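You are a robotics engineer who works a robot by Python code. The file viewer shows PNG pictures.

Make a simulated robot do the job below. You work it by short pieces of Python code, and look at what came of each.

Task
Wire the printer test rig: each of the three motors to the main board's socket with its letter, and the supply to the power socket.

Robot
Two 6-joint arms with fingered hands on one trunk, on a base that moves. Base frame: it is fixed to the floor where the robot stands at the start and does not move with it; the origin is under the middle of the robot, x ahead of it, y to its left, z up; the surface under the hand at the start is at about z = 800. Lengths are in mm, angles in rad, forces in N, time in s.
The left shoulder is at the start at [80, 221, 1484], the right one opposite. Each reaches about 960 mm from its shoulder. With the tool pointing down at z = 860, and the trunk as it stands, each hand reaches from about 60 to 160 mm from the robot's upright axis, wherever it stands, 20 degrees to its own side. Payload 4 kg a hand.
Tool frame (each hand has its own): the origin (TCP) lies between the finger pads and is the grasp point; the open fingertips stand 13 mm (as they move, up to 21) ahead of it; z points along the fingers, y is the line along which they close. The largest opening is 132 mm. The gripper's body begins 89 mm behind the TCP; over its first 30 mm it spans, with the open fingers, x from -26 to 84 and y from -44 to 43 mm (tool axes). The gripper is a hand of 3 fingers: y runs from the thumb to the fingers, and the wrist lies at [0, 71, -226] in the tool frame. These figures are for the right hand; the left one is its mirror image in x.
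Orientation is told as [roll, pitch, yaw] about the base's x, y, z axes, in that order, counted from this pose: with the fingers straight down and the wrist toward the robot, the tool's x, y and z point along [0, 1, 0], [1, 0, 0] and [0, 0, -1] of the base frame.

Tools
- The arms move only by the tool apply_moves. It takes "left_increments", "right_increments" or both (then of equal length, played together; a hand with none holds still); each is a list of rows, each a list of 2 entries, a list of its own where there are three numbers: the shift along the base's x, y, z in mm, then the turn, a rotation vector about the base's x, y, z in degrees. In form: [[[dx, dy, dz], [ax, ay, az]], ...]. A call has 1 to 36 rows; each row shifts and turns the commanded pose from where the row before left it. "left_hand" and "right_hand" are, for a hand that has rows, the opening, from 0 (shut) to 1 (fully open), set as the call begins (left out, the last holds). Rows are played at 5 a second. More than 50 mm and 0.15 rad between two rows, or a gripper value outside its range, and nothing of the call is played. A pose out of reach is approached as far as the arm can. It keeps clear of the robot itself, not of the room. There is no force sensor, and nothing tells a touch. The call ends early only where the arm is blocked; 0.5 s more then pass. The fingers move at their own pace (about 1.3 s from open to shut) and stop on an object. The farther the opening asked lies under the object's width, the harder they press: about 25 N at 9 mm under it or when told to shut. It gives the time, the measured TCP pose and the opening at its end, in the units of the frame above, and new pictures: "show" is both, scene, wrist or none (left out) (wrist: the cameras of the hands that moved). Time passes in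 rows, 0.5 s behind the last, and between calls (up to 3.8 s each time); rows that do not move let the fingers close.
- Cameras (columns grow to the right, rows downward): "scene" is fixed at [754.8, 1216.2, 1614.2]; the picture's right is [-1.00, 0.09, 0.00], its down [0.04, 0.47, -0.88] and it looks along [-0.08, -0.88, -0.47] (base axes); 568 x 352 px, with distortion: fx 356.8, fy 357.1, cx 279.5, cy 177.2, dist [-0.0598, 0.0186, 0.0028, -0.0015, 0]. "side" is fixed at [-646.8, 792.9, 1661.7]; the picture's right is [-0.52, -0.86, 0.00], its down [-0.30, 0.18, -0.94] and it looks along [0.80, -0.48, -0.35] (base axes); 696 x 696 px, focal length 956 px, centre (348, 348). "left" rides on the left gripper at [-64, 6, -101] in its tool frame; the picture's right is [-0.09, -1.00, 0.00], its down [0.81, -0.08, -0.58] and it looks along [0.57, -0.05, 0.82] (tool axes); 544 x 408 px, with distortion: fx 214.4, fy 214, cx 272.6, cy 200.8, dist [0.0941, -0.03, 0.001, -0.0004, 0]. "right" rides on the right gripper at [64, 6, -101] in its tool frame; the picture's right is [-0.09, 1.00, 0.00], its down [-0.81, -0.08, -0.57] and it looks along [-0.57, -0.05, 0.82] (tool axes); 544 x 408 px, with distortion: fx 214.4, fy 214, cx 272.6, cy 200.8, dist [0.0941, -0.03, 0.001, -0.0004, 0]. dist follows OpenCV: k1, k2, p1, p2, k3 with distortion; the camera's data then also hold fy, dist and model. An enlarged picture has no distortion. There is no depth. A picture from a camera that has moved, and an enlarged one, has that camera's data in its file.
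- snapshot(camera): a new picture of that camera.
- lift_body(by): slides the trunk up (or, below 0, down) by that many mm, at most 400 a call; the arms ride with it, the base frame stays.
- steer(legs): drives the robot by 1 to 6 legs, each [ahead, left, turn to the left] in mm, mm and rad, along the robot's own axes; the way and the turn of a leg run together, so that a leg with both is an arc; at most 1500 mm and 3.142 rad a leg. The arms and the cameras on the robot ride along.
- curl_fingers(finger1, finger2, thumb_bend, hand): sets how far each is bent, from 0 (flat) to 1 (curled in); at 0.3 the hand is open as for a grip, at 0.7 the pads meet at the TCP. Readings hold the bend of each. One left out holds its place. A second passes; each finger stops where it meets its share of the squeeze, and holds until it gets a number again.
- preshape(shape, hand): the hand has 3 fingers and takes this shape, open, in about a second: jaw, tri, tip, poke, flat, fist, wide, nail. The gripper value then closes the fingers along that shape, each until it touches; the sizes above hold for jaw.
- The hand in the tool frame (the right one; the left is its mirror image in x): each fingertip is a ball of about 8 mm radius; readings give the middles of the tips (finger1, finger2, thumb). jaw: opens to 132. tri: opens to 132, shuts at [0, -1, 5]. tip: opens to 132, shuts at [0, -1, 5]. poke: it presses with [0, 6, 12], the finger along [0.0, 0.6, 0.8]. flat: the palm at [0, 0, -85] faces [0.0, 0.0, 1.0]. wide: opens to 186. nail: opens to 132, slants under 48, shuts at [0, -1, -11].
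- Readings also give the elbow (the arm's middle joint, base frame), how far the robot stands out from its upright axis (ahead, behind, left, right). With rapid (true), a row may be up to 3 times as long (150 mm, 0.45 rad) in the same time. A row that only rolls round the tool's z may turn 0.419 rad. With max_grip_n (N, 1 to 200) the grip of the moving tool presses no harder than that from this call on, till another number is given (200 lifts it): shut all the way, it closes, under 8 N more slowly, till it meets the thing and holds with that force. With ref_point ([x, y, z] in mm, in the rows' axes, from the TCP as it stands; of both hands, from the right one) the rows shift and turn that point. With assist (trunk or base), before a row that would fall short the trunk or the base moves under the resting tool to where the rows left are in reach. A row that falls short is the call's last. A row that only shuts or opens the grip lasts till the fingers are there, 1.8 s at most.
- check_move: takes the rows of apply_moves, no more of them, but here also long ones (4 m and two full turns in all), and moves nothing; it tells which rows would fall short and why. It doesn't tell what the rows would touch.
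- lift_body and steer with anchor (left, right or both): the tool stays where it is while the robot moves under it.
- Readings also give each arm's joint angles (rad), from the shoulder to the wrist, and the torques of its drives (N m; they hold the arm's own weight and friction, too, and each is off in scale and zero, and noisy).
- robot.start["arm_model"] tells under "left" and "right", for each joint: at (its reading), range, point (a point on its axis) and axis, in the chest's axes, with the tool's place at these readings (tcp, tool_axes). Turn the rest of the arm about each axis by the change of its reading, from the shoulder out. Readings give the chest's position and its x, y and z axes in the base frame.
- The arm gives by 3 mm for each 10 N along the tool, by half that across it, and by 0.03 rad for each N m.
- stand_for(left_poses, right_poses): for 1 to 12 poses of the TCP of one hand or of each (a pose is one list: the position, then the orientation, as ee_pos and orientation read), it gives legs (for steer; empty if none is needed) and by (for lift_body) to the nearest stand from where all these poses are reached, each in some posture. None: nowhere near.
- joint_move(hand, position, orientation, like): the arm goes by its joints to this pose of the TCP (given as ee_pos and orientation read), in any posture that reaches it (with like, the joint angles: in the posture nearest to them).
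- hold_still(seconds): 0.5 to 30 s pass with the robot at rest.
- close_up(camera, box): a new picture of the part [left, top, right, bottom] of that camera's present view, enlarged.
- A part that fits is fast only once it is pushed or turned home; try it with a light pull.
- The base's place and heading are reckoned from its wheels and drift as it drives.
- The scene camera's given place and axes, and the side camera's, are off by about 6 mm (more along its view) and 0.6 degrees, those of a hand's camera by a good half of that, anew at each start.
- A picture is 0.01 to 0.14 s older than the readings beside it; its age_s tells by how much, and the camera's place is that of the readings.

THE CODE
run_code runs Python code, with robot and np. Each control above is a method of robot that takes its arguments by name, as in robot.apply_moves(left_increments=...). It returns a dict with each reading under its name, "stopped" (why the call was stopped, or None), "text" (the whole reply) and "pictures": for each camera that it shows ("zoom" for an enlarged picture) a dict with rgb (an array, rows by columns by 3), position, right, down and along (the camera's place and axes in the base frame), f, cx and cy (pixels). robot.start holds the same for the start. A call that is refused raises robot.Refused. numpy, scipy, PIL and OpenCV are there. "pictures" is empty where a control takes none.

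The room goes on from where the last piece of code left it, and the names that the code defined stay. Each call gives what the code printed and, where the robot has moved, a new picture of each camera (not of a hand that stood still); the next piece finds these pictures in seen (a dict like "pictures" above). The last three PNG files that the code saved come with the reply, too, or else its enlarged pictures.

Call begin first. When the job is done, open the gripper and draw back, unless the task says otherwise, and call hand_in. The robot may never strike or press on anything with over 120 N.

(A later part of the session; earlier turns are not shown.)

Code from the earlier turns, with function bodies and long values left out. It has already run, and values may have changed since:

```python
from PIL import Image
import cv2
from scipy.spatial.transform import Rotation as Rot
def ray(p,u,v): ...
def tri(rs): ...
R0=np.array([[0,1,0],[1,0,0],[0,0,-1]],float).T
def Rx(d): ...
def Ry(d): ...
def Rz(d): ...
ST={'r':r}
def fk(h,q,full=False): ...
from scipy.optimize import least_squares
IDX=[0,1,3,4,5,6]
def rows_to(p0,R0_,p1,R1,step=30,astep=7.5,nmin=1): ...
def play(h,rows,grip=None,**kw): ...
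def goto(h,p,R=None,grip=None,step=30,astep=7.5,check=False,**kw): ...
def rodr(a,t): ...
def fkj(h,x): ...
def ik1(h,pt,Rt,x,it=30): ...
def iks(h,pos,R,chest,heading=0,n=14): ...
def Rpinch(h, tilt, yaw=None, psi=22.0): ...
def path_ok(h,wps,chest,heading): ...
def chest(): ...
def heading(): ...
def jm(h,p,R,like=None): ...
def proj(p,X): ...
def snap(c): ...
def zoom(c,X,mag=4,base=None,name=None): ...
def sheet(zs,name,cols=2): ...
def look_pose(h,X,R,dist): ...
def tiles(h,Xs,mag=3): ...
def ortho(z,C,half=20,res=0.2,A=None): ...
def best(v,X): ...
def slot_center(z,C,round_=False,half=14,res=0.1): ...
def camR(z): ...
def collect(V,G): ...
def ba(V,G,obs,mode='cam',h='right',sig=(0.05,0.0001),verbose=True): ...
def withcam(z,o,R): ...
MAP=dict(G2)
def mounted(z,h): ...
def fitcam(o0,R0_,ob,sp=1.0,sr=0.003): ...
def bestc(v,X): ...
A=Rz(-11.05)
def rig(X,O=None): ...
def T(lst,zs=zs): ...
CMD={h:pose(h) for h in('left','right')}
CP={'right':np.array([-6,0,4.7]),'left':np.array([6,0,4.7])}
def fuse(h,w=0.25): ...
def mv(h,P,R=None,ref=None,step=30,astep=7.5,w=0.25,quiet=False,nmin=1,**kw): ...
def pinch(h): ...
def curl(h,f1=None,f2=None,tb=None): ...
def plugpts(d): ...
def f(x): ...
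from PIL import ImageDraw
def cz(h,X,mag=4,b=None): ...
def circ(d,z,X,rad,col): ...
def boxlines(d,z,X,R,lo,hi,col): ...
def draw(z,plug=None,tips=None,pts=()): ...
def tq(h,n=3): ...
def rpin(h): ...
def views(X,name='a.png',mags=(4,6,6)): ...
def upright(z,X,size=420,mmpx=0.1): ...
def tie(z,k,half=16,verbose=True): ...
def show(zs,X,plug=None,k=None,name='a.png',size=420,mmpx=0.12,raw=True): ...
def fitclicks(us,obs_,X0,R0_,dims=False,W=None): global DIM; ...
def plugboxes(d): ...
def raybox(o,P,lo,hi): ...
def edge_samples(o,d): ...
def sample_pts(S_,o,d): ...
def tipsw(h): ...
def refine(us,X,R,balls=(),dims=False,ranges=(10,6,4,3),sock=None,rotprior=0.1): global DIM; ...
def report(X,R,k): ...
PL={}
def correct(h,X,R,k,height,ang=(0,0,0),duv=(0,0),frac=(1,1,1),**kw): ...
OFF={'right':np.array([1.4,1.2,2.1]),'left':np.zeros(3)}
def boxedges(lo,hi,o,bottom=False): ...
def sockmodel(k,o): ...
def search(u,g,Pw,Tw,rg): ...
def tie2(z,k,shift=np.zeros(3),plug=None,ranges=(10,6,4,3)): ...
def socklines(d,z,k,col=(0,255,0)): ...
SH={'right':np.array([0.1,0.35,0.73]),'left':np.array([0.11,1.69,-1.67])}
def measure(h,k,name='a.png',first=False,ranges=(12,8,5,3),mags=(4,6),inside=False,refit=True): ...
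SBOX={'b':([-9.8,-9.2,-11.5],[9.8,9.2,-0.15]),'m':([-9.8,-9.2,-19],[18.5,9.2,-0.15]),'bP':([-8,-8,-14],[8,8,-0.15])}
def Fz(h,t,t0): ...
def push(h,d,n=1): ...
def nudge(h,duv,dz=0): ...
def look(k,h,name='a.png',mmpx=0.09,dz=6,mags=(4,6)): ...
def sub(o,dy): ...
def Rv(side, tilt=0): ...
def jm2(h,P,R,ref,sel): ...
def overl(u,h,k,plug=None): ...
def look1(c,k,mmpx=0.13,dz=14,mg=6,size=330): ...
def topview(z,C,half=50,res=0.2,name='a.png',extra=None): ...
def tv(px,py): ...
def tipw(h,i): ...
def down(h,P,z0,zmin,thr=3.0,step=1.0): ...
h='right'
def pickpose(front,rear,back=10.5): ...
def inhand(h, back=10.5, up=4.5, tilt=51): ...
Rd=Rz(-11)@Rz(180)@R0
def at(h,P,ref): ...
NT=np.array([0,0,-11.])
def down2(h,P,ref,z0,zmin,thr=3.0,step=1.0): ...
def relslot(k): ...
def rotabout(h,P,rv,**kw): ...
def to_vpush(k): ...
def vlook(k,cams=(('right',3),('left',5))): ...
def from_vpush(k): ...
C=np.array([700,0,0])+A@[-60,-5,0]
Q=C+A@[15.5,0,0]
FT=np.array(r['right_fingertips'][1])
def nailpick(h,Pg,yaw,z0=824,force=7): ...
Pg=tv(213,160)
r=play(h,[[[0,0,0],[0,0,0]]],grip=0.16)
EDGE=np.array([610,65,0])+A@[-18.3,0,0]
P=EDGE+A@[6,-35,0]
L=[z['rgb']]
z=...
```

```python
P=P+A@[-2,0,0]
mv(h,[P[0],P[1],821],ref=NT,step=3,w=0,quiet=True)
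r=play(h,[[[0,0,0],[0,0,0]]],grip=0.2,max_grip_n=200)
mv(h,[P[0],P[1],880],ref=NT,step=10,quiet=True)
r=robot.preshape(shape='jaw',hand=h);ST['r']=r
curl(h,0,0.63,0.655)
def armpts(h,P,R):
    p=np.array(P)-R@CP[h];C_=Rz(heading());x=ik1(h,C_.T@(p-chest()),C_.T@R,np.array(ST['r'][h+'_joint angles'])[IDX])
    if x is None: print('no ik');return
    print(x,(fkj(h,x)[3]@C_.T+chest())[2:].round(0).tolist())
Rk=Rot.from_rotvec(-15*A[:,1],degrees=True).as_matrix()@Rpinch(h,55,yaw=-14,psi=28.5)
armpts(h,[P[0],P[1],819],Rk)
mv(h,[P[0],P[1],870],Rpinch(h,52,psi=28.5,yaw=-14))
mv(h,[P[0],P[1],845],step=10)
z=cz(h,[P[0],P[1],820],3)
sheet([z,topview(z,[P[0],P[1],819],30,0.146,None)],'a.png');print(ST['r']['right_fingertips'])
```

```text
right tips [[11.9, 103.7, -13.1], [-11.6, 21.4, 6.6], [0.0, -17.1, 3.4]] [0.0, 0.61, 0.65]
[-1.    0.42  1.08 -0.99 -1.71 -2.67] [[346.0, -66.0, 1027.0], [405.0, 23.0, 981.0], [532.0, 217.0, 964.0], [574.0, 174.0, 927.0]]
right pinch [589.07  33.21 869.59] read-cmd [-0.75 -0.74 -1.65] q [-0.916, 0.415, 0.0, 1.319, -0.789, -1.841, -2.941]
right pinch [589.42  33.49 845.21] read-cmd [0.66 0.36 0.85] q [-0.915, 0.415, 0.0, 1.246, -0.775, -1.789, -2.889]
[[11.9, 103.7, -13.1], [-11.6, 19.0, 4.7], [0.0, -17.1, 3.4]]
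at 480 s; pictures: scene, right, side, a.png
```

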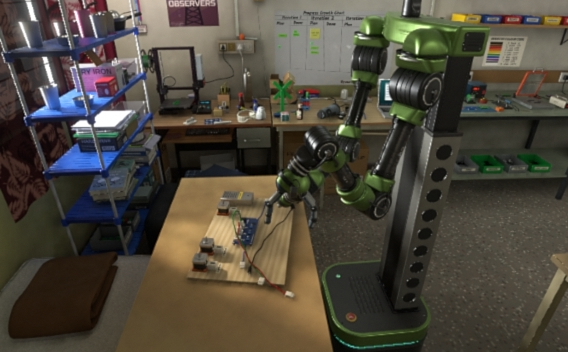

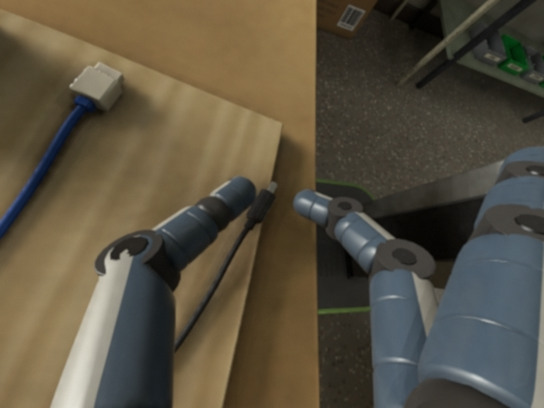

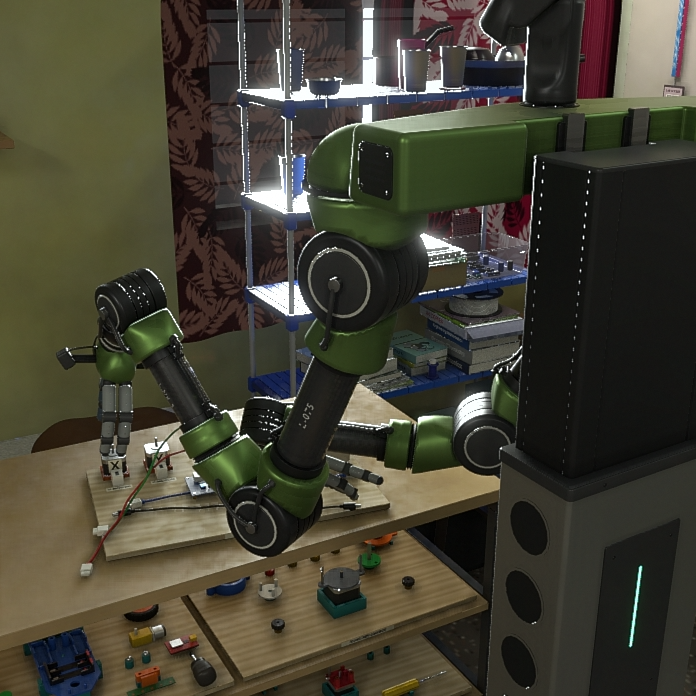

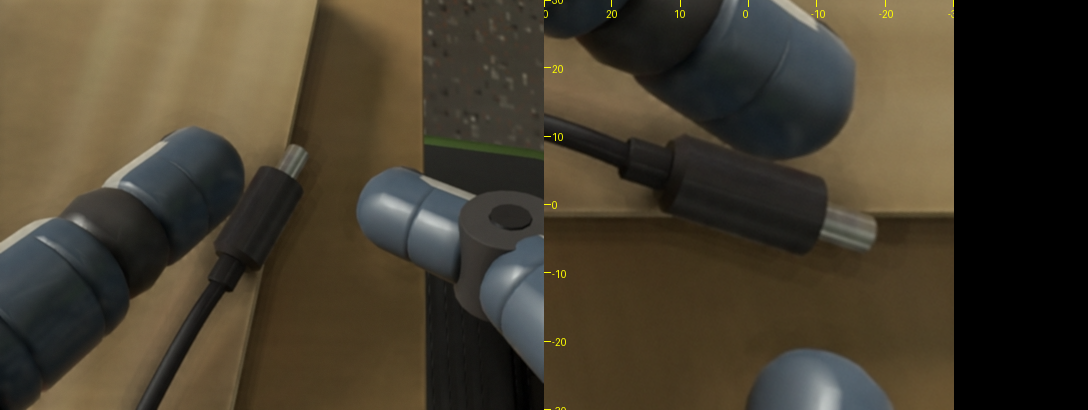

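```python
Pg,d=pickpose((274,216),(134,172),back=13);yaw=np.degrees(np.arctan2(d[1],d[0]))-90;print(Pg,yaw)
Rk=Rot.from_rotvec(-15*d,degrees=True).as_matrix()@Rpinch(h,55,yaw=yaw,psi=28.5)
armpts(h,Pg,Rk)
mv(h,[Pg[0],Pg[1],832],Rk,step=8)
mv(h,[Pg[0],Pg[1],824],step=4,w=0)
curl(h,None,0.655,0.667)
zz=down(h,Pg,822,815,thr=3.2)
z=cz(h,Pg,4);L=[draw(z,None,h)]
sheet(L,'a.png',1)
```

```text
[591.87  35.18 819.  ] -28.497188423282168
[-0.93  0.57  0.82 -0.94 -1.81 -2.48] [[385.0, -34.0, 1060.0], [445.0, 46.0, 1003.0], [584.0, 229.0, 962.0], [613.0, 177.0, 926.0]]
right pinch [591.74  35.41 831.87] read-cmd [-0.5   0.95 -0.52] q [-0.929, 0.539, 0.0, 0.92, -0.956, -1.854, -2.536]
right pinch [591.87  35.18 824.  ] read-cmd [ 1.6  -0.16  0.38] q [-0.927, 0.548, 0.0, 0.881, -0.949, -1.836, -2.513]
right tips [[11.9, 103.7, -13.1], [-11.6, 16.1, 5.2], [0.0, -15.4, 4.5]] [0.0, 0.65, 0.66]
z 821.0 read 820.8 F [ 0.46 -0.31  0.53]
z 820.0 read 820.3 F [-0.05 -0.74  0.42]
z 819.0 read 820.1 F [ 0.19 -0.04  1.45]
z 818.0 read 820.1 F [-0.04 -0.16  6.94]
at 487 s; pictures: scene, right, side, a.png
```

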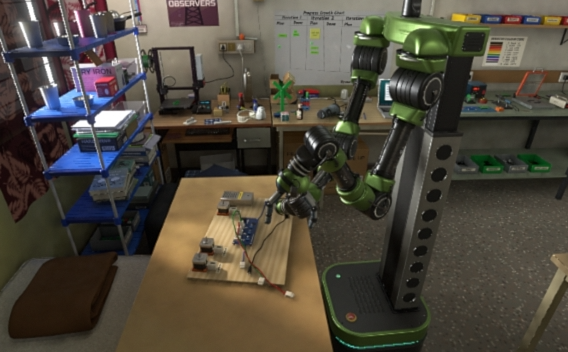

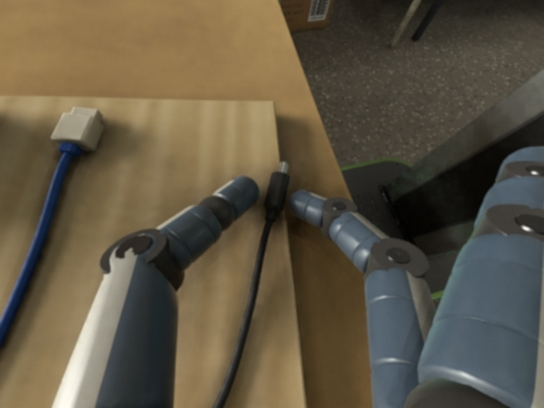

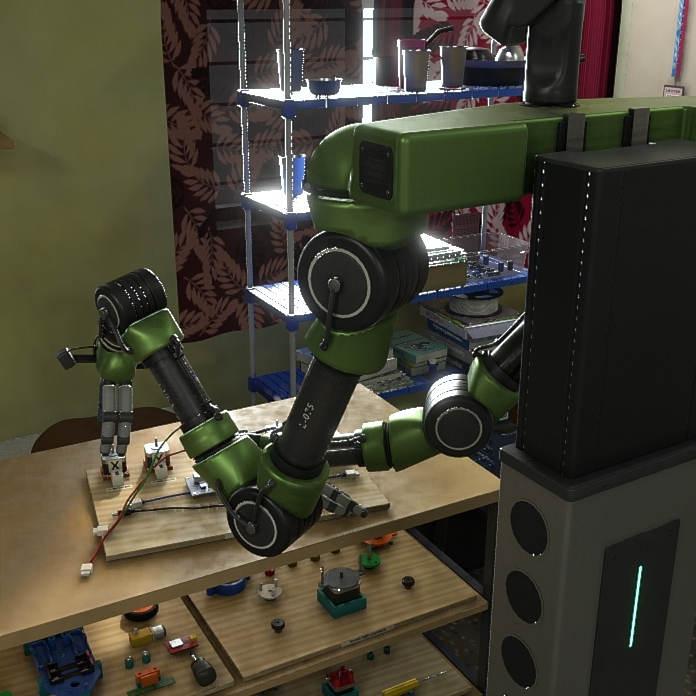

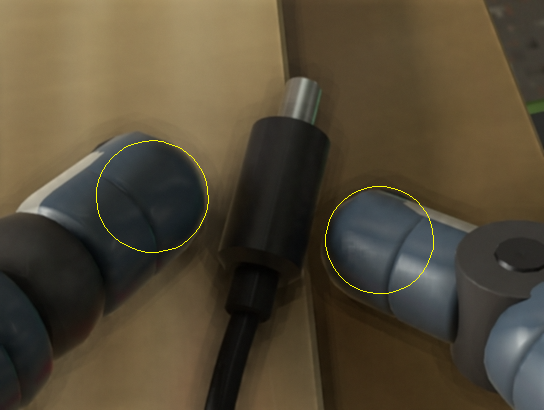

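```python
P=np.array([Pg[0],Pg[1],818.6])-1.5*d+np.cross(d,[0,0,1])*-0.6
mv(h,P,w=0,quiet=True)
curl(h,None,0.735,0.735)
z=cz(h,Pg,4);L=[z['rgb']]
mv(h,P+[0,0,18],w=0,step=4)
r=robot.hold_still(seconds=1);ST['r']=r
z=cz(h,Pg+[0,0,16],4);L.append(z['rgb']);print(ST['r']['right_fingertips'])
sheet(L,'a.png')
```

```text
right tips [[11.9, 103.7, -13.1], [-11.5, 10.7, 5.0], [-0.5, -9.0, 5.0]] [0.0, 0.68, 0.7]
right pinch [590.62  34.15 836.6 ] read-cmd [ 0.85 -0.72 -0.62] q [-0.929, 0.531, 0.0, 0.951, -0.96, -1.866, -2.553]
[[11.9, 103.7, -13.1], [-11.5, 10.7, 5.0], [-0.5, -9.0, 5.0]]
at 491 s; pictures: scene, right, side, a.png
```

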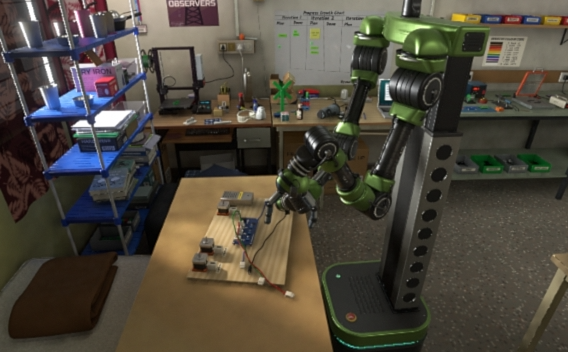

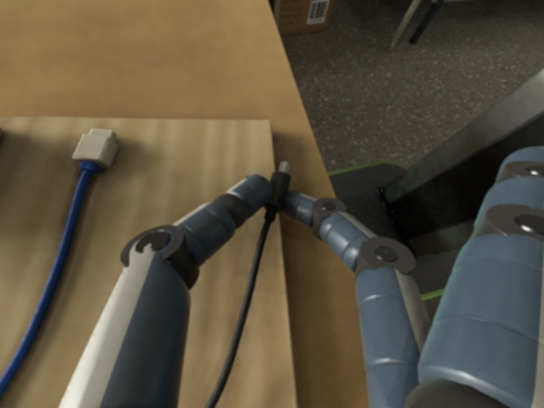

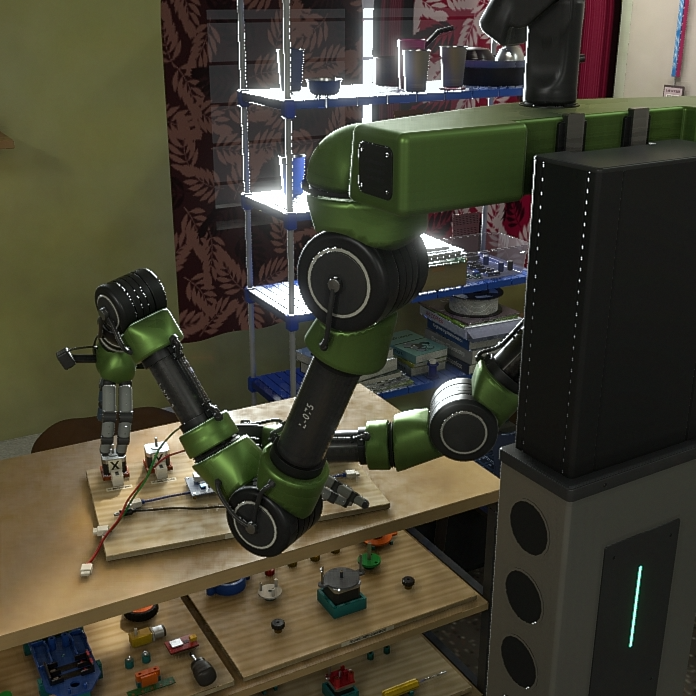

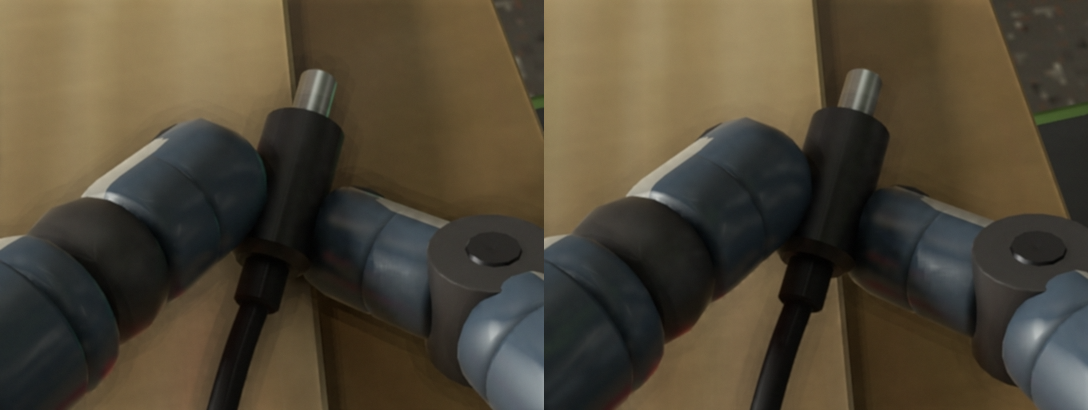

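```python
mv(h,[625,50,885],Rpinch(h,25,yaw=-25,psi=28.5),step=15,astep=4)
mv(h,[700,65,905],Rpinch(h,-38,yaw=-25,psi=28.5),step=15,astep=5)
print(ST['r']['right_fingertips'])
mv(h,MAP['bP']+A@[-10,-15,60],step=15)
curl('left',0.5,0.5,0.5)
Ro2=Ry(-38)@Rz(180)@R0
po=look_pose('left',MAP['bP'],Ro2,310);print(po,iks('left',po,Ro2,chest(),heading()))
mv('left',po+[-10,40,50],Ro2,ref=[0,0,0]);mv('left',po,ref=[0,0,0])
mv(h,MAP['bP']+A@[0,0,35],step=10)
print(ST['r']['right_fingertips'])
curl('left',0.4,0.4,0.4)
zs=[cz(h,MAP['bP']+[0,0,16],3.3),cz('left',MAP['bP']+[0,0,16],6)]
zs=[tie(z,'bP',half=18) for z in zs]
us=show(zs,MAP['bP']+[0,0,17],None,'bP',size=500,mmpx=0.11,raw=False)
```

```text
right pinch [625.02  50.23 885.03] read-cmd [0.09 0.94 0.11] q [-0.787, 0.353, 0.0, 1.613, -0.588, -1.745, -2.726]
right pinch [700.23  64.95 905.01] read-cmd [ 0.88 -0.2   0.04] q [-0.44, -0.028, 0.0, 1.962, 0.03, -0.787, -2.534]
[[11.9, 103.7, -13.1], [-11.5, 10.7, 5.0], [-0.5, -9.0, 5.0]]
right pinch [775.26  99.05 895.48] read-cmd [-0.34 -0.2  -0.59] q [-0.44, 0.178, 0.0, 1.684, 0.031, -0.717, -2.538]
left tips [[-12.3, 41.4, 6.0], [12.3, 43.0, 6.2], [-0.1, -42.0, 5.5]] [0.5, 0.49, 0.51]
[685.47 223.62 949.31] []
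left pinch [678.42 256.97 995.6 ] read-cmd [ 0.23 -2.62 -0.01] q [0.168, -0.293, 0.0, 2.428, 0.232, -0.789, 2.939]
  resync left [-3.57 19.88 24.69] [ 0.28 -0.06 -0.01]
left pinch [684.79 237.52 970.27] read-cmd [-3.57 19.88 24.69] q [0.087, -0.316, 0.0, 2.365, 0.133, -0.689, 3.016]
right pinch [788.15 111.82 870.46] read-cmd [ 0.48 -0.3  -0.69] q [-0.452, 0.216, 0.0, 1.56, 0.016, -0.632, -2.52]
[[11.9, 103.7, -13.1], [-11.5, 10.7, 5.0], [-0.5, -9.0, 5.0]]
left tips [[-12.3, 58.5, 5.3], [11.9, 57.7, 4.8], [0.2, -58.9, 4.1]] [0.4, 0.4, 0.41]
tie bP 0.93 [0.31 0.86 1.36]
tie bP 0.91 [-0.07 -0.17  0.09]
at 508 s; pictures: scene, right, left, side, a.png
```

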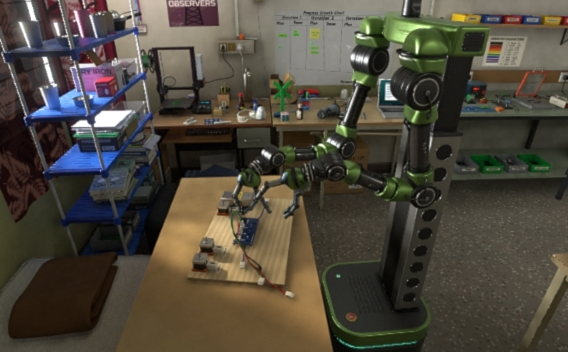

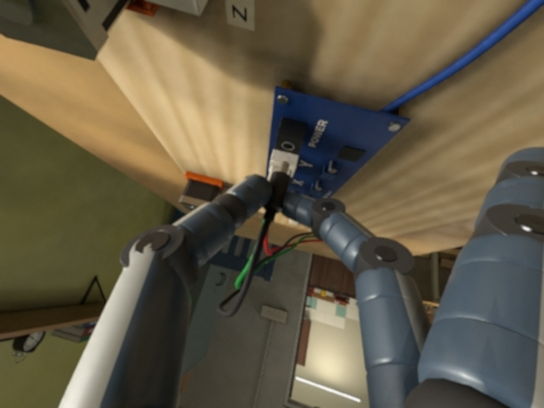

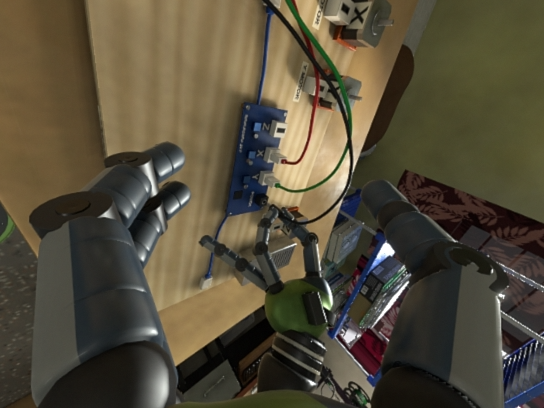

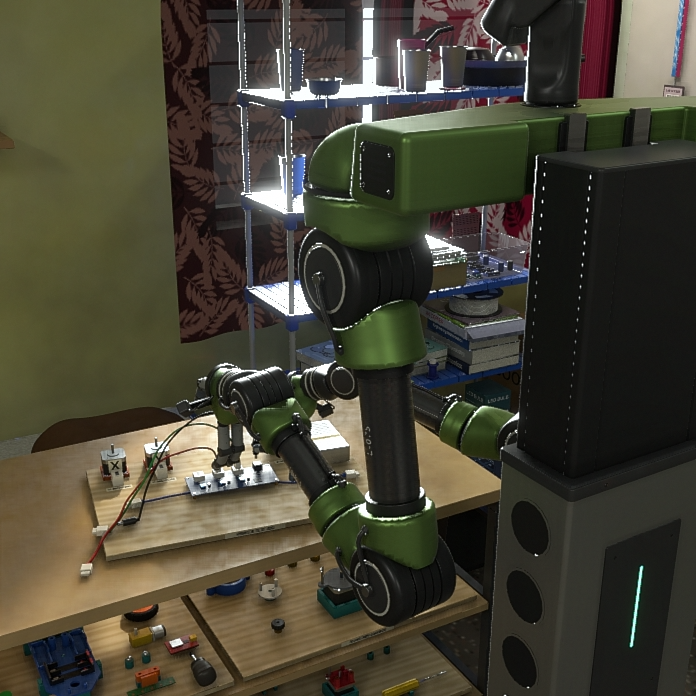

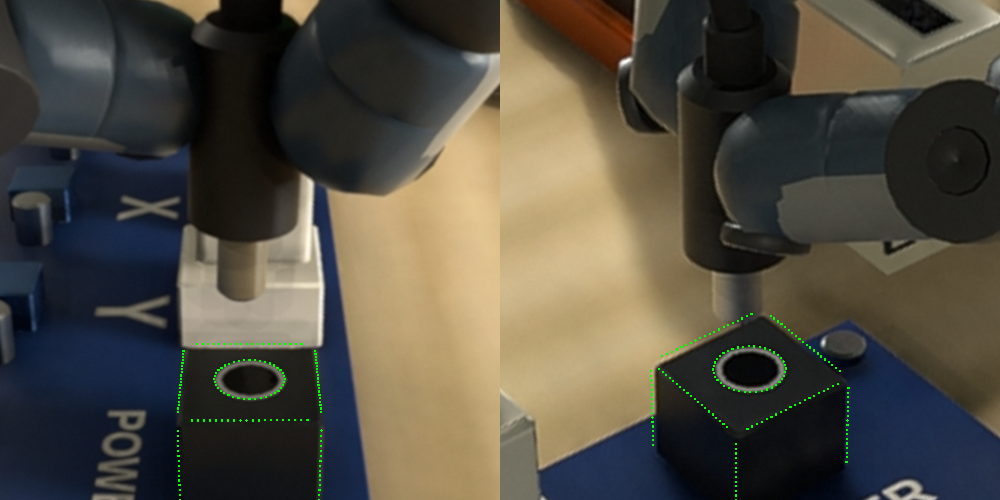

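```python
BD=[5.7,21.5,2.55,8.5]
def barrel_pts(X,d,o,dm=None):
    rb,L,rp,lp=dm if dm is not None else BD;P=[];T_=[]
    w=o-X;w=w-d*(w@d);w/=np.linalg.norm(w);s=np.cross(d,w)
    for r,a,b in((rb,-L+1,-0.7),(rp,2.5,lp-0.7)):
        for t in np.linspace(a,b,int((b-a)/0.7) if dm is None else (28 if r==rb else 8)):
            for sg in(-1,1):P.append(X+d*t+sg*r*s);T_.append(d)
    for r,t,a0,a1,n in((rb,0,-75,75,14),(rp,lp,-70,70,10),(rb,-L,105,255,8)):
        for a in np.radians(np.linspace(a0,a1,n)):
            P.append(X+d*t+r*(np.cos(a)*w+np.sin(a)*s));T_.append(-np.sin(a)*w+np.cos(a)*s)
    return np.array(P),np.array(T_)
def refine_b(us,X,d,balls,ranges=(8,5,3),dims=False,sock=None):
    global BD
    gs=[cv2.GaussianBlur((255*(u['rgb'].astype(np.float32)/255)**0.7),(0,0),1.2) for u in us];dm=np.array(BD,float);d0=d.copy()
    for rg in ranges:
        M=[]
        for u,g in zip(us,gs):
            Pw,Tw=barrel_pts(X,d,u['position'],dm);tgt,nn,wt=search(u,g,Pw,Tw,rg)
            for c in balls:
                dd=Pw-u['position'];L=np.linalg.norm(dd,axis=1);dd=dd/L[:,None];t=dd@(c-u['position'])
                wt=wt*~((np.linalg.norm(u['position']+dd*t[:,None]-c,axis=1)<9.5)&(t<L+4))
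            if sock is not None: wt=wt*(Pw[:,2]>sock+0.3)
            M.append((u,tgt,nn,wt))
        def f(x):
            dd=d+x[3:6];dd=dd/np.linalg.norm(dd)
            return np.r_[np.concatenate([((proj(u,barrel_pts(x[:3],dd,u['position'],x[6:] if dims else dm)[0])-tgt)*nn).sum(1)*wt for u,tgt,nn,wt in M]),(d+x[3:6]-d0)/0.1,(x[:3]-X)/3]
        s=least_squares(f,np.r_[X,0,0,0,dm if dims else []],loss='cauchy');X=s.x[:3];d=d+s.x[3:6];d/=np.linalg.norm(d)
        if dims:dm=s.x[6:]
    if dims:BD=list(dm);print(dm)
    return X,d
def showb(zs,X,d,k,name='a.png',size=420,mmpx=0.12):
    ims=[];us=[upright(z,X,size,mmpx) for z in zs]
    for u in us:
        im=Image.fromarray((255*(u['rgb']/255.)**0.75).astype(np.uint8));dr=ImageDraw.Draw(im);socklines(dr,u,k)
        for a,b in proj(u,barrel_pts(X,d,u['position'])[0]): dr.ellipse([a-.6,b-.6,a+.6,b+.6],fill=(255,0,255))
        ims.append(np.array(im))
    sheet(ims,name,len(ims));PL['us']=us
def repb(X,d,k):
    e=A.T@(X+d*BD[3]-MAP[k]);dd=A.T@-d;print('pin tip rel',e,'lean of top toward u,v deg',np.degrees(dd[:2]));return e
def seedb(us,tip,rear):
    W=us[0]['rgb'].shape[1]
    a,_=tri([ray(u,p[0]-i*W,p[1]) for i,(u,p) in enumerate(zip(us,tip))]);b,_=tri([ray(u,p[0]-i*W,p[1]) for i,(u,p) in enumerate(zip(us,rear))])
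    d=(a-b)/np.linalg.norm(a-b);print('length',np.linalg.norm(a-b));return a-d*BD[3],d
X,d=seedb(us,[(242,290),(737,310)],[(245,32),(733,77)])
X,d=refine_b(us,X,d,[t+OFF[h] for t in tipsw(h)[1:]],dims=True);repb(X,d,'bP');showb(zs,X,d,'bP')
SH['right']=np.array([0.31,0.86,1.36]);SH['left']=np.array([-0.07,-0.17,0.09])
```

```text
length 30.5094201124593
[ 5.76 20.98  2.75  8.97]
pin tip rel [-0.97  2.56 10.65] lean of top toward u,v deg [ 1.32 -0.89]
at 508 s; pictures: a.png
```

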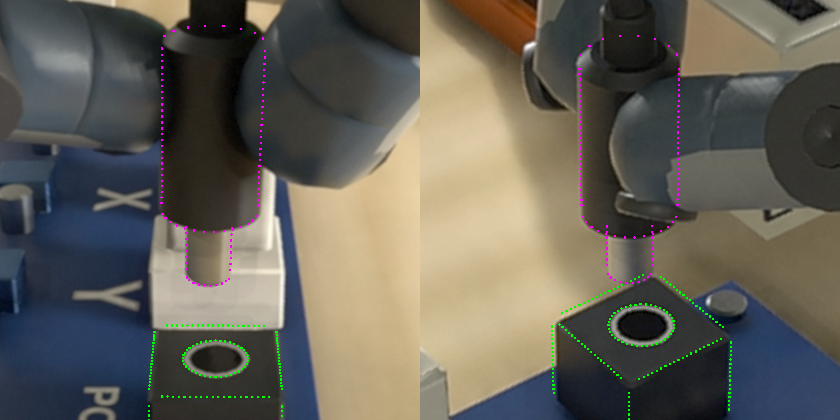

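```python
SBOX['bP']=([-7.7,-7.7,-14],[7.7,7.7,-0.15])
def correctb(h,k,height,frac=1.0,duv=(0,0)):
    X,d=PL['X'],PL['d'];tip=X+d*BD[3];rv=np.cross(d,[0,0,-1.])*frac;dR=Rot.from_rotvec(rv).as_matrix()
    goal=MAP[k]+A@[duv[0],duv[1],height];p,Rc=CMD[h]
    mv(h,goal-OFF[h],dR@Rc,ref=Rc.T@(tip-OFF[h]-p),w=0,step=4,astep=2,quiet=True)
    PL['d']=dR@d;PL['X']=goal-PL['d']*BD[3]
def measureb(h,k,name='a.png',inside=False,ranges=(12,8,5,3),mags=(3.6,6)):
    o='left' if h=='right' else 'right';zs=[]
    for c,mg in zip((h,o),mags):
        z=cz(c,MAP[k]+[0,0,11],mg);z,SH[c]=tie2(z,k,SH[c],ranges=(14,9,6,4,3));zs.append(z)
    X,d=refine_b([upright(z,PL['X'],500,0.11) for z in zs],PL['X'],PL['d'],[t+OFF[h] for t in tipsw(h)[1:]],ranges,sock=MAP[k][2] if inside else None)
    PL['X'],PL['d']=X,d;showb(zs,X,d,k,name);return repb(X,d,k)
PL['X'],PL['d'],PL['k']=X,d,'bP'
correctb(h,'bP',4);e=measureb(h,'bP','b.png');print(tipsw(h)[0])
correctb(h,'bP',1.5,0.5);e=measureb(h,'bP')
```

```text
tie2 bP shift [-0.19  0.69  0.94] n 123 med 0.27
 tie2 bP shift [-0.01 -0.25  0.22] n 142 med 0.53
pin tip rel [-0.26  0.02  4.03] lean of top toward u,v deg [0.12 0.27]
[687.36  87.8  836.21]
 tie2 bP shift [-0.35  0.35  0.33] n 125 med 0.58
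 tie2 bP shift [ 0.01 -0.23  0.21] n 139 med 0.48
pin tip rel [0.45 0.06 1.12] lean of top toward u,v deg [-0.01  0.31]
at 510 s; pictures: scene, right, side, b.png, a.png
```

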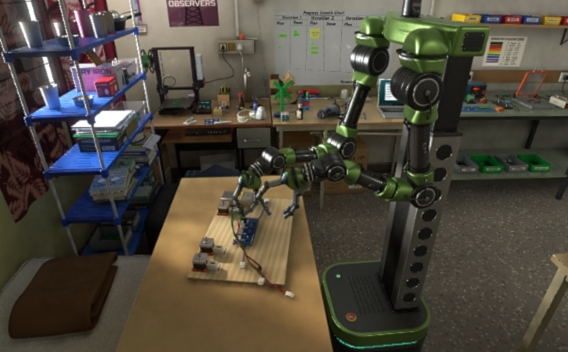

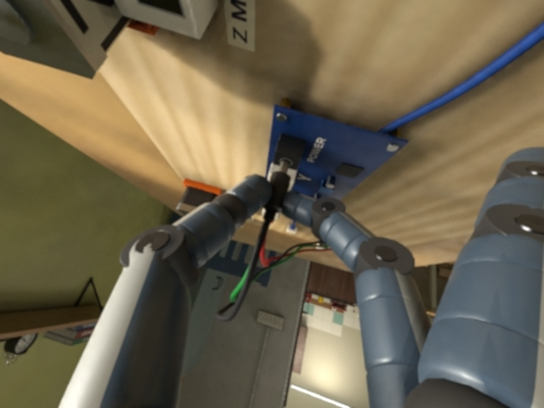

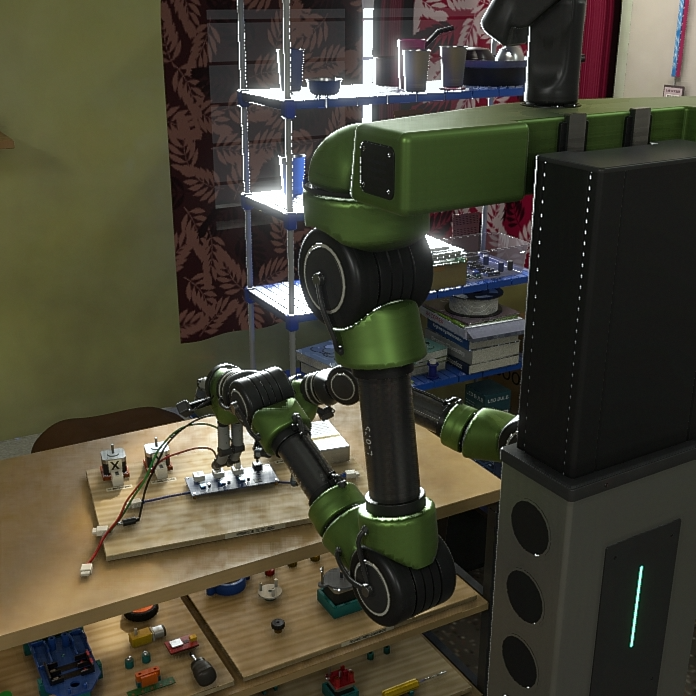

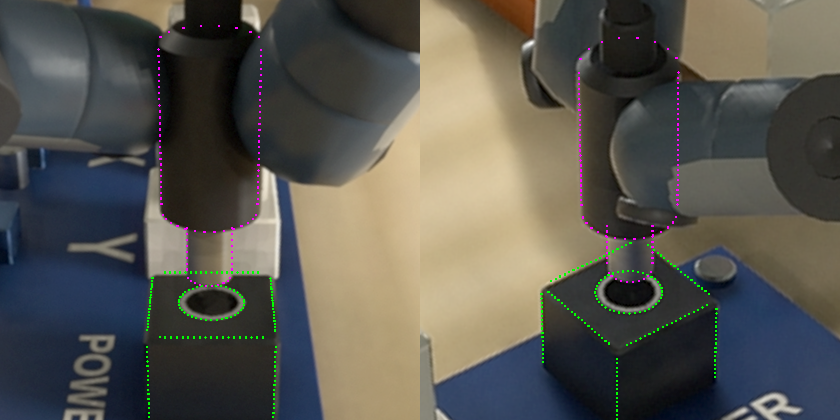

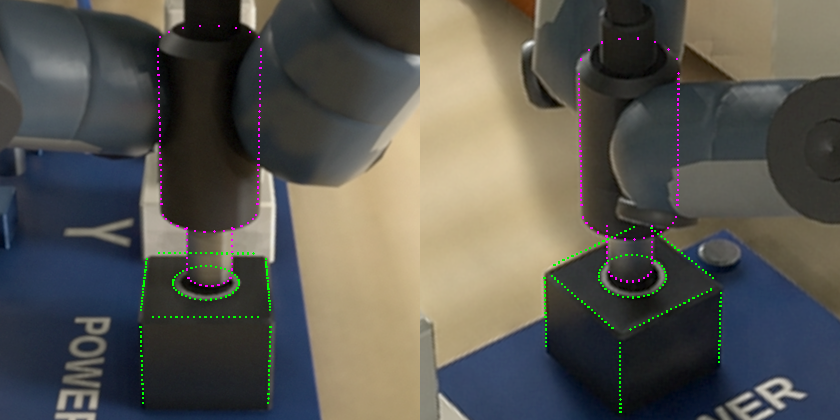

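```python
PL['t0']=tq(h,2)
nudge(h,(-0.3,0),-0.3);L=[]
for i in range(6):
    nudge(h,(0,0),-2)
    if i in(1,3,5): L+=look('bP',h,None,mmpx=0.13,dz=11,mags=(3.6,6))
print(ST['r']['right_fingertips'])
def br(x): return (255*(x/255.)**0.75).astype(np.uint8)
sheet([br(x['rgb'][40:360,50:350]) for x in L[0::2]+L[1::2]],'a.png',3)
```

```text
nudge (-0.3, 0) -0.3 read-cmd [0.22 0.27 0.94] F [ 0.07 -0.19  0.3 ]
nudge (0, 0) -2 read-cmd [ 0.71 -0.14  1.16] F [-2.01 -1.76  2.8 ]
nudge (0, 0) -2 read-cmd [-1.02 -1.19  0.56] F [-0.65 -0.35  2.2 ]
nudge (0, 0) -2 read-cmd [-0.18 -1.43  3.28] F [-1.4  -1.45  4.71]
nudge (0, 0) -2 read-cmd [ 1.43 -1.32  3.89] F [0.   1.56 3.85]
nudge (0, 0) -2 read-cmd [ 1.31 -1.24  5.42] F [-0.46 -0.13  5.96]
nudge (0, 0) -2 read-cmd [ 1.46 -0.4   5.22] F [-0.83  0.23  8.35]
[[11.9, 103.7, -13.1], [-12.2, 9.5, 4.0], [0.2, -9.5, 5.3]]
at 514 s; pictures: scene, right, side, a.png
```

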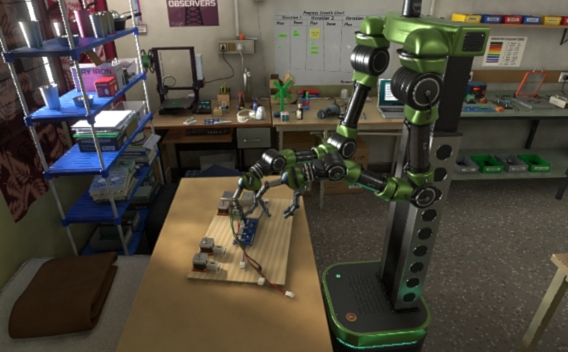

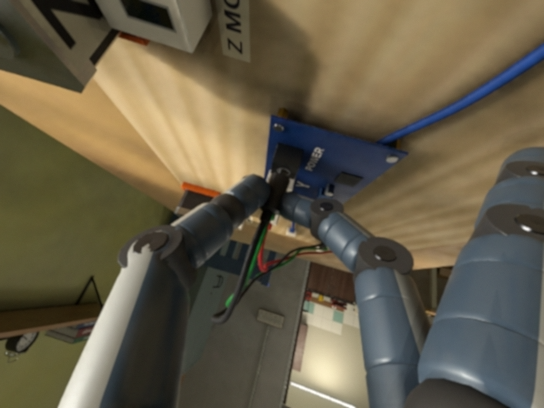

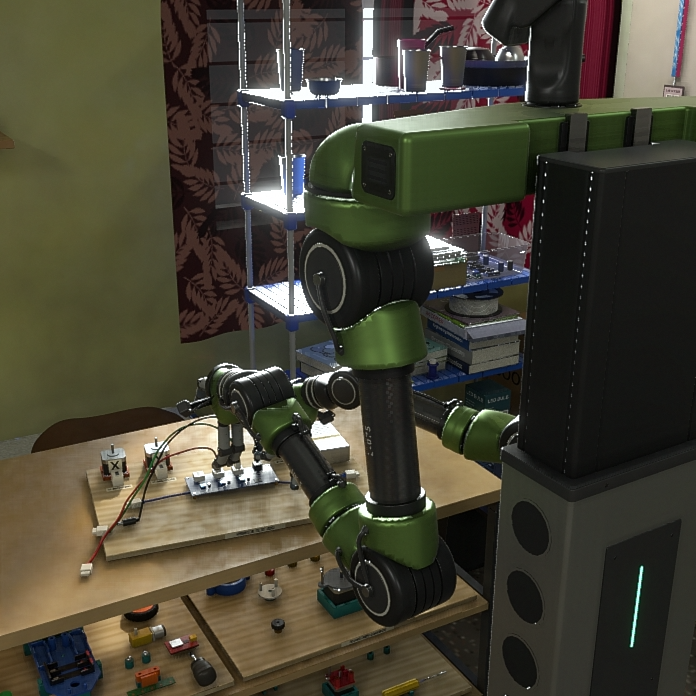

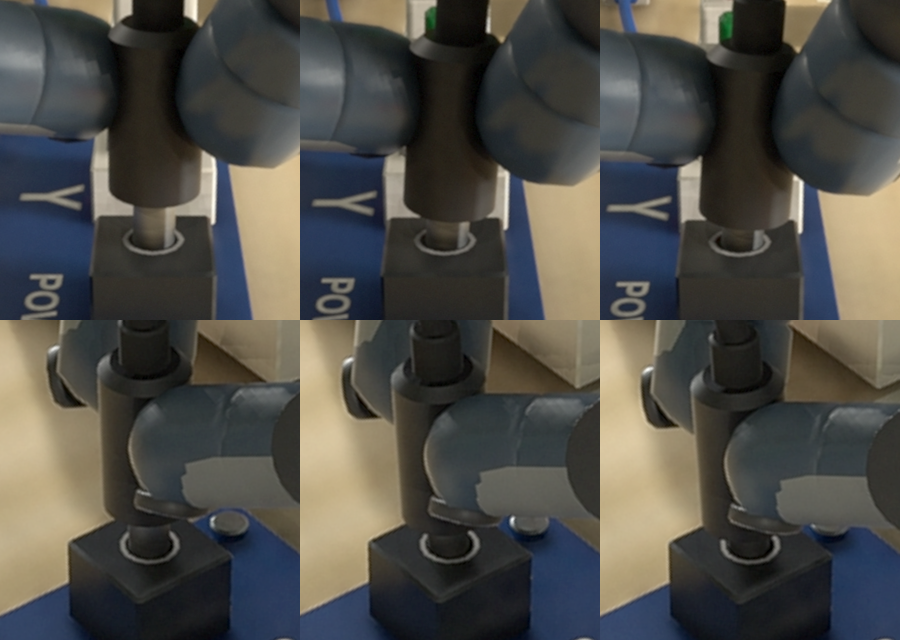

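```python
L=[]
for d_,dz in [((-1.2,0),-1.0),((-0.3,0),-2),((0,0),-2)]:
    nudge(h,d_,dz);L+=look('bP',h,None,mmpx=0.13,dz=11,mags=(3.6,6))
print(ST['r']['right_fingertips'],tipsw(h)[0])
sheet([br(x['rgb'][40:360,50:350]) for x in L[0::2]+L[1::2]],'a.png',3)
```

```text
nudge (-1.2, 0) -1.0 read-cmd [1.15 1.04 5.42] F [-1.07 -0.9  10.28]
nudge (-0.3, 0) -2 read-cmd [0.39 0.73 7.82] F [-2.26  0.45 11.7 ]
nudge (0, 0) -2 read-cmd [ 0.6  -0.86  5.32] F [1.35 1.8  7.56]
[[11.9, 103.7, -13.1], [-11.9, 8.7, 4.1], [0.2, -9.5, 5.3]] [685.85  88.08 816.18]
at 516 s; pictures: scene, right, side, a.png
```

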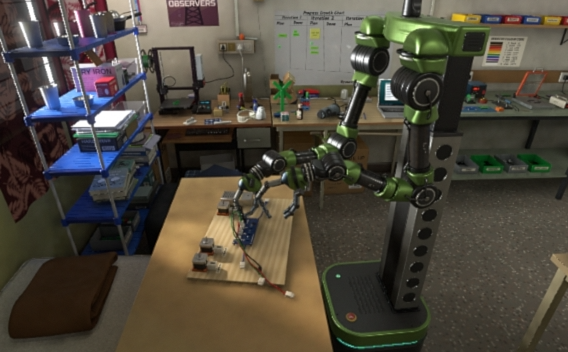

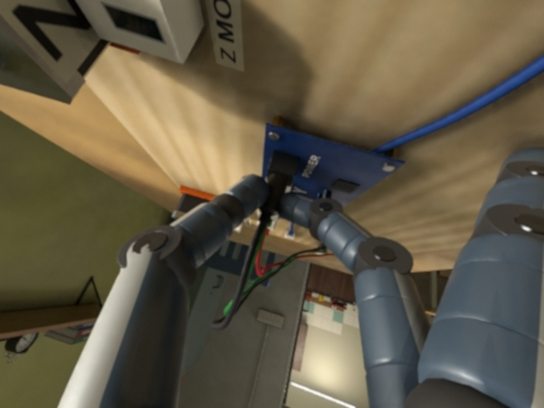

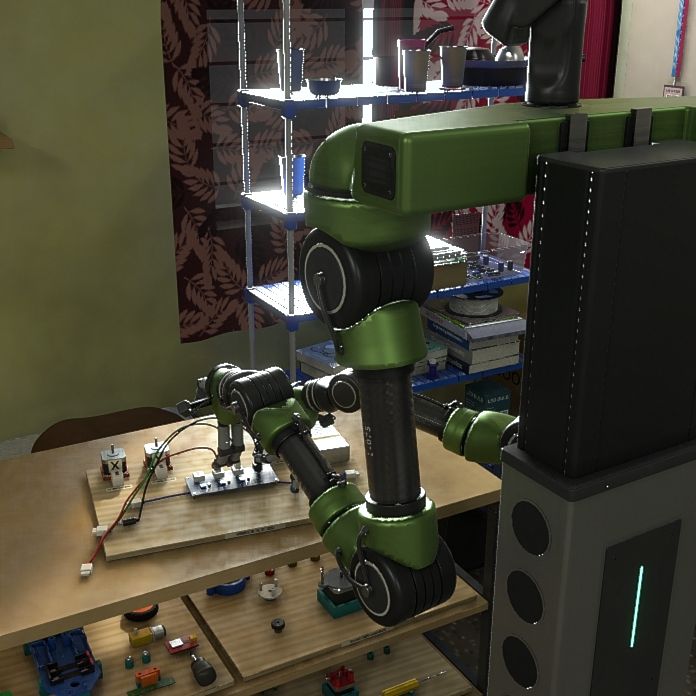

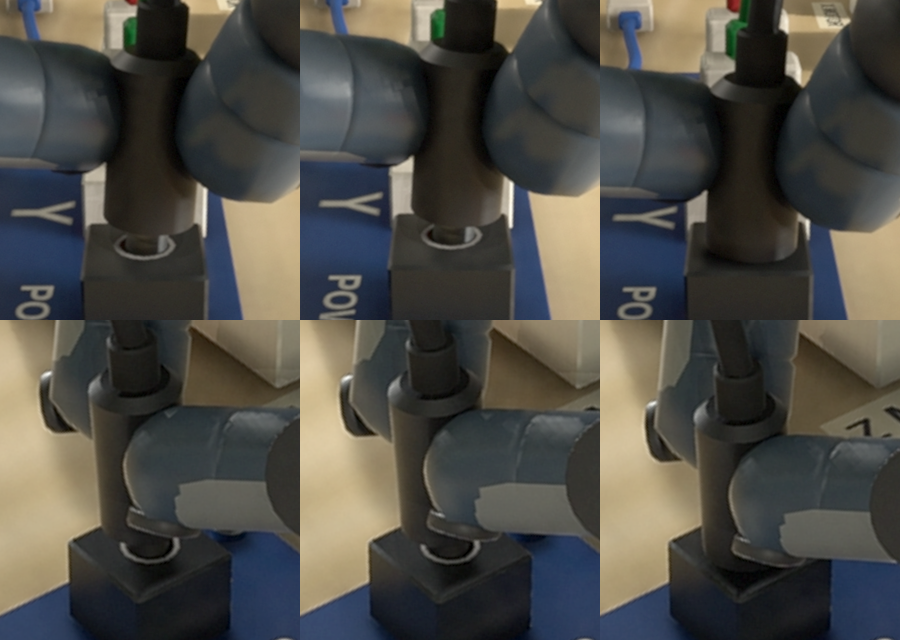

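```python
nudge(h,(0,0),5);nudge(h,(0,0),2);L=look('bP',h,None,mmpx=0.13,dz=11,mags=(3.6,6));nudge(h,(0,0),-2)
curl(h,None,0.6,0.61)
L+=look('bP',h,None,mmpx=0.13,dz=11,mags=(3.6,6))
sheet([br(x['rgb'][40:360,50:350]) for x in L],'a.png',4)
mv(h,pinch(h)+A@[-10,-35,30],step=10)
mv(h,[690,10,930],Rpinch(h,10,psi=0))
mv('left',[620,380,1010],Rz(-11)@Rx(5)@Rz(180)@R0)
curl('left',0,0.3,0.3)
mv('left',[690,440,930],Rz(-11)@Rx(20)@Rz(180)@R0)
b=snap('left')
sheet([cz('left',[690,445,810],2.4,b),cz('left',[770,350,830],2.0,b)],'b.png')
```

```text
nudge (0, 0) 5 read-cmd [ 0.55 -0.05  0.69] F [1.6  1.77 0.54]
nudge (0, 0) 2 read-cmd [ 0.08 -0.76 -0.43] F [ 0.88 -1.29 -3.18]
nudge (0, 0) -2 read-cmd [ 0.1  -0.35  1.47] F [-0.91 -3.6   0.24]
right tips [[11.9, 103.7, -13.1], [-11.7, 25.3, 3.6], [0.2, -24.0, 4.2]] [0.0, 0.6, 0.61]
right pinch [770.    77.33 879.2 ] read-cmd [-0.12 -0.33  0.69] q [-0.407, 0.134, 0.0, 1.691, 0.072, -0.672, -2.611]
right pinch [690.47  10.13 929.96] read-cmd [ 1.87  0.5  -0.17] q [-0.63, 0.335, 0.0, 1.787, -0.599, -1.67, -2.588]
left pinch [ 619.64  380.25 1010.11] read-cmd [-1.46  1.03  0.39] q [0.49, 0.173, 0.0, 2.325, 0.382, -1.859, 2.662]
left tips [[-11.3, 99.3, -9.9], [11.9, 73.9, 4.9], [0.0, -74.5, 4.0]] [0.05, 0.3, 0.3]
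left pinch [690.   439.98 929.84] read-cmd [ 0.03 -0.06 -0.67] q [0.419, 0.14, 0.0, 2.033, 0.155, -1.421, 2.443]
at 527 s; pictures: scene, right, left, side, a.png, b.png
```

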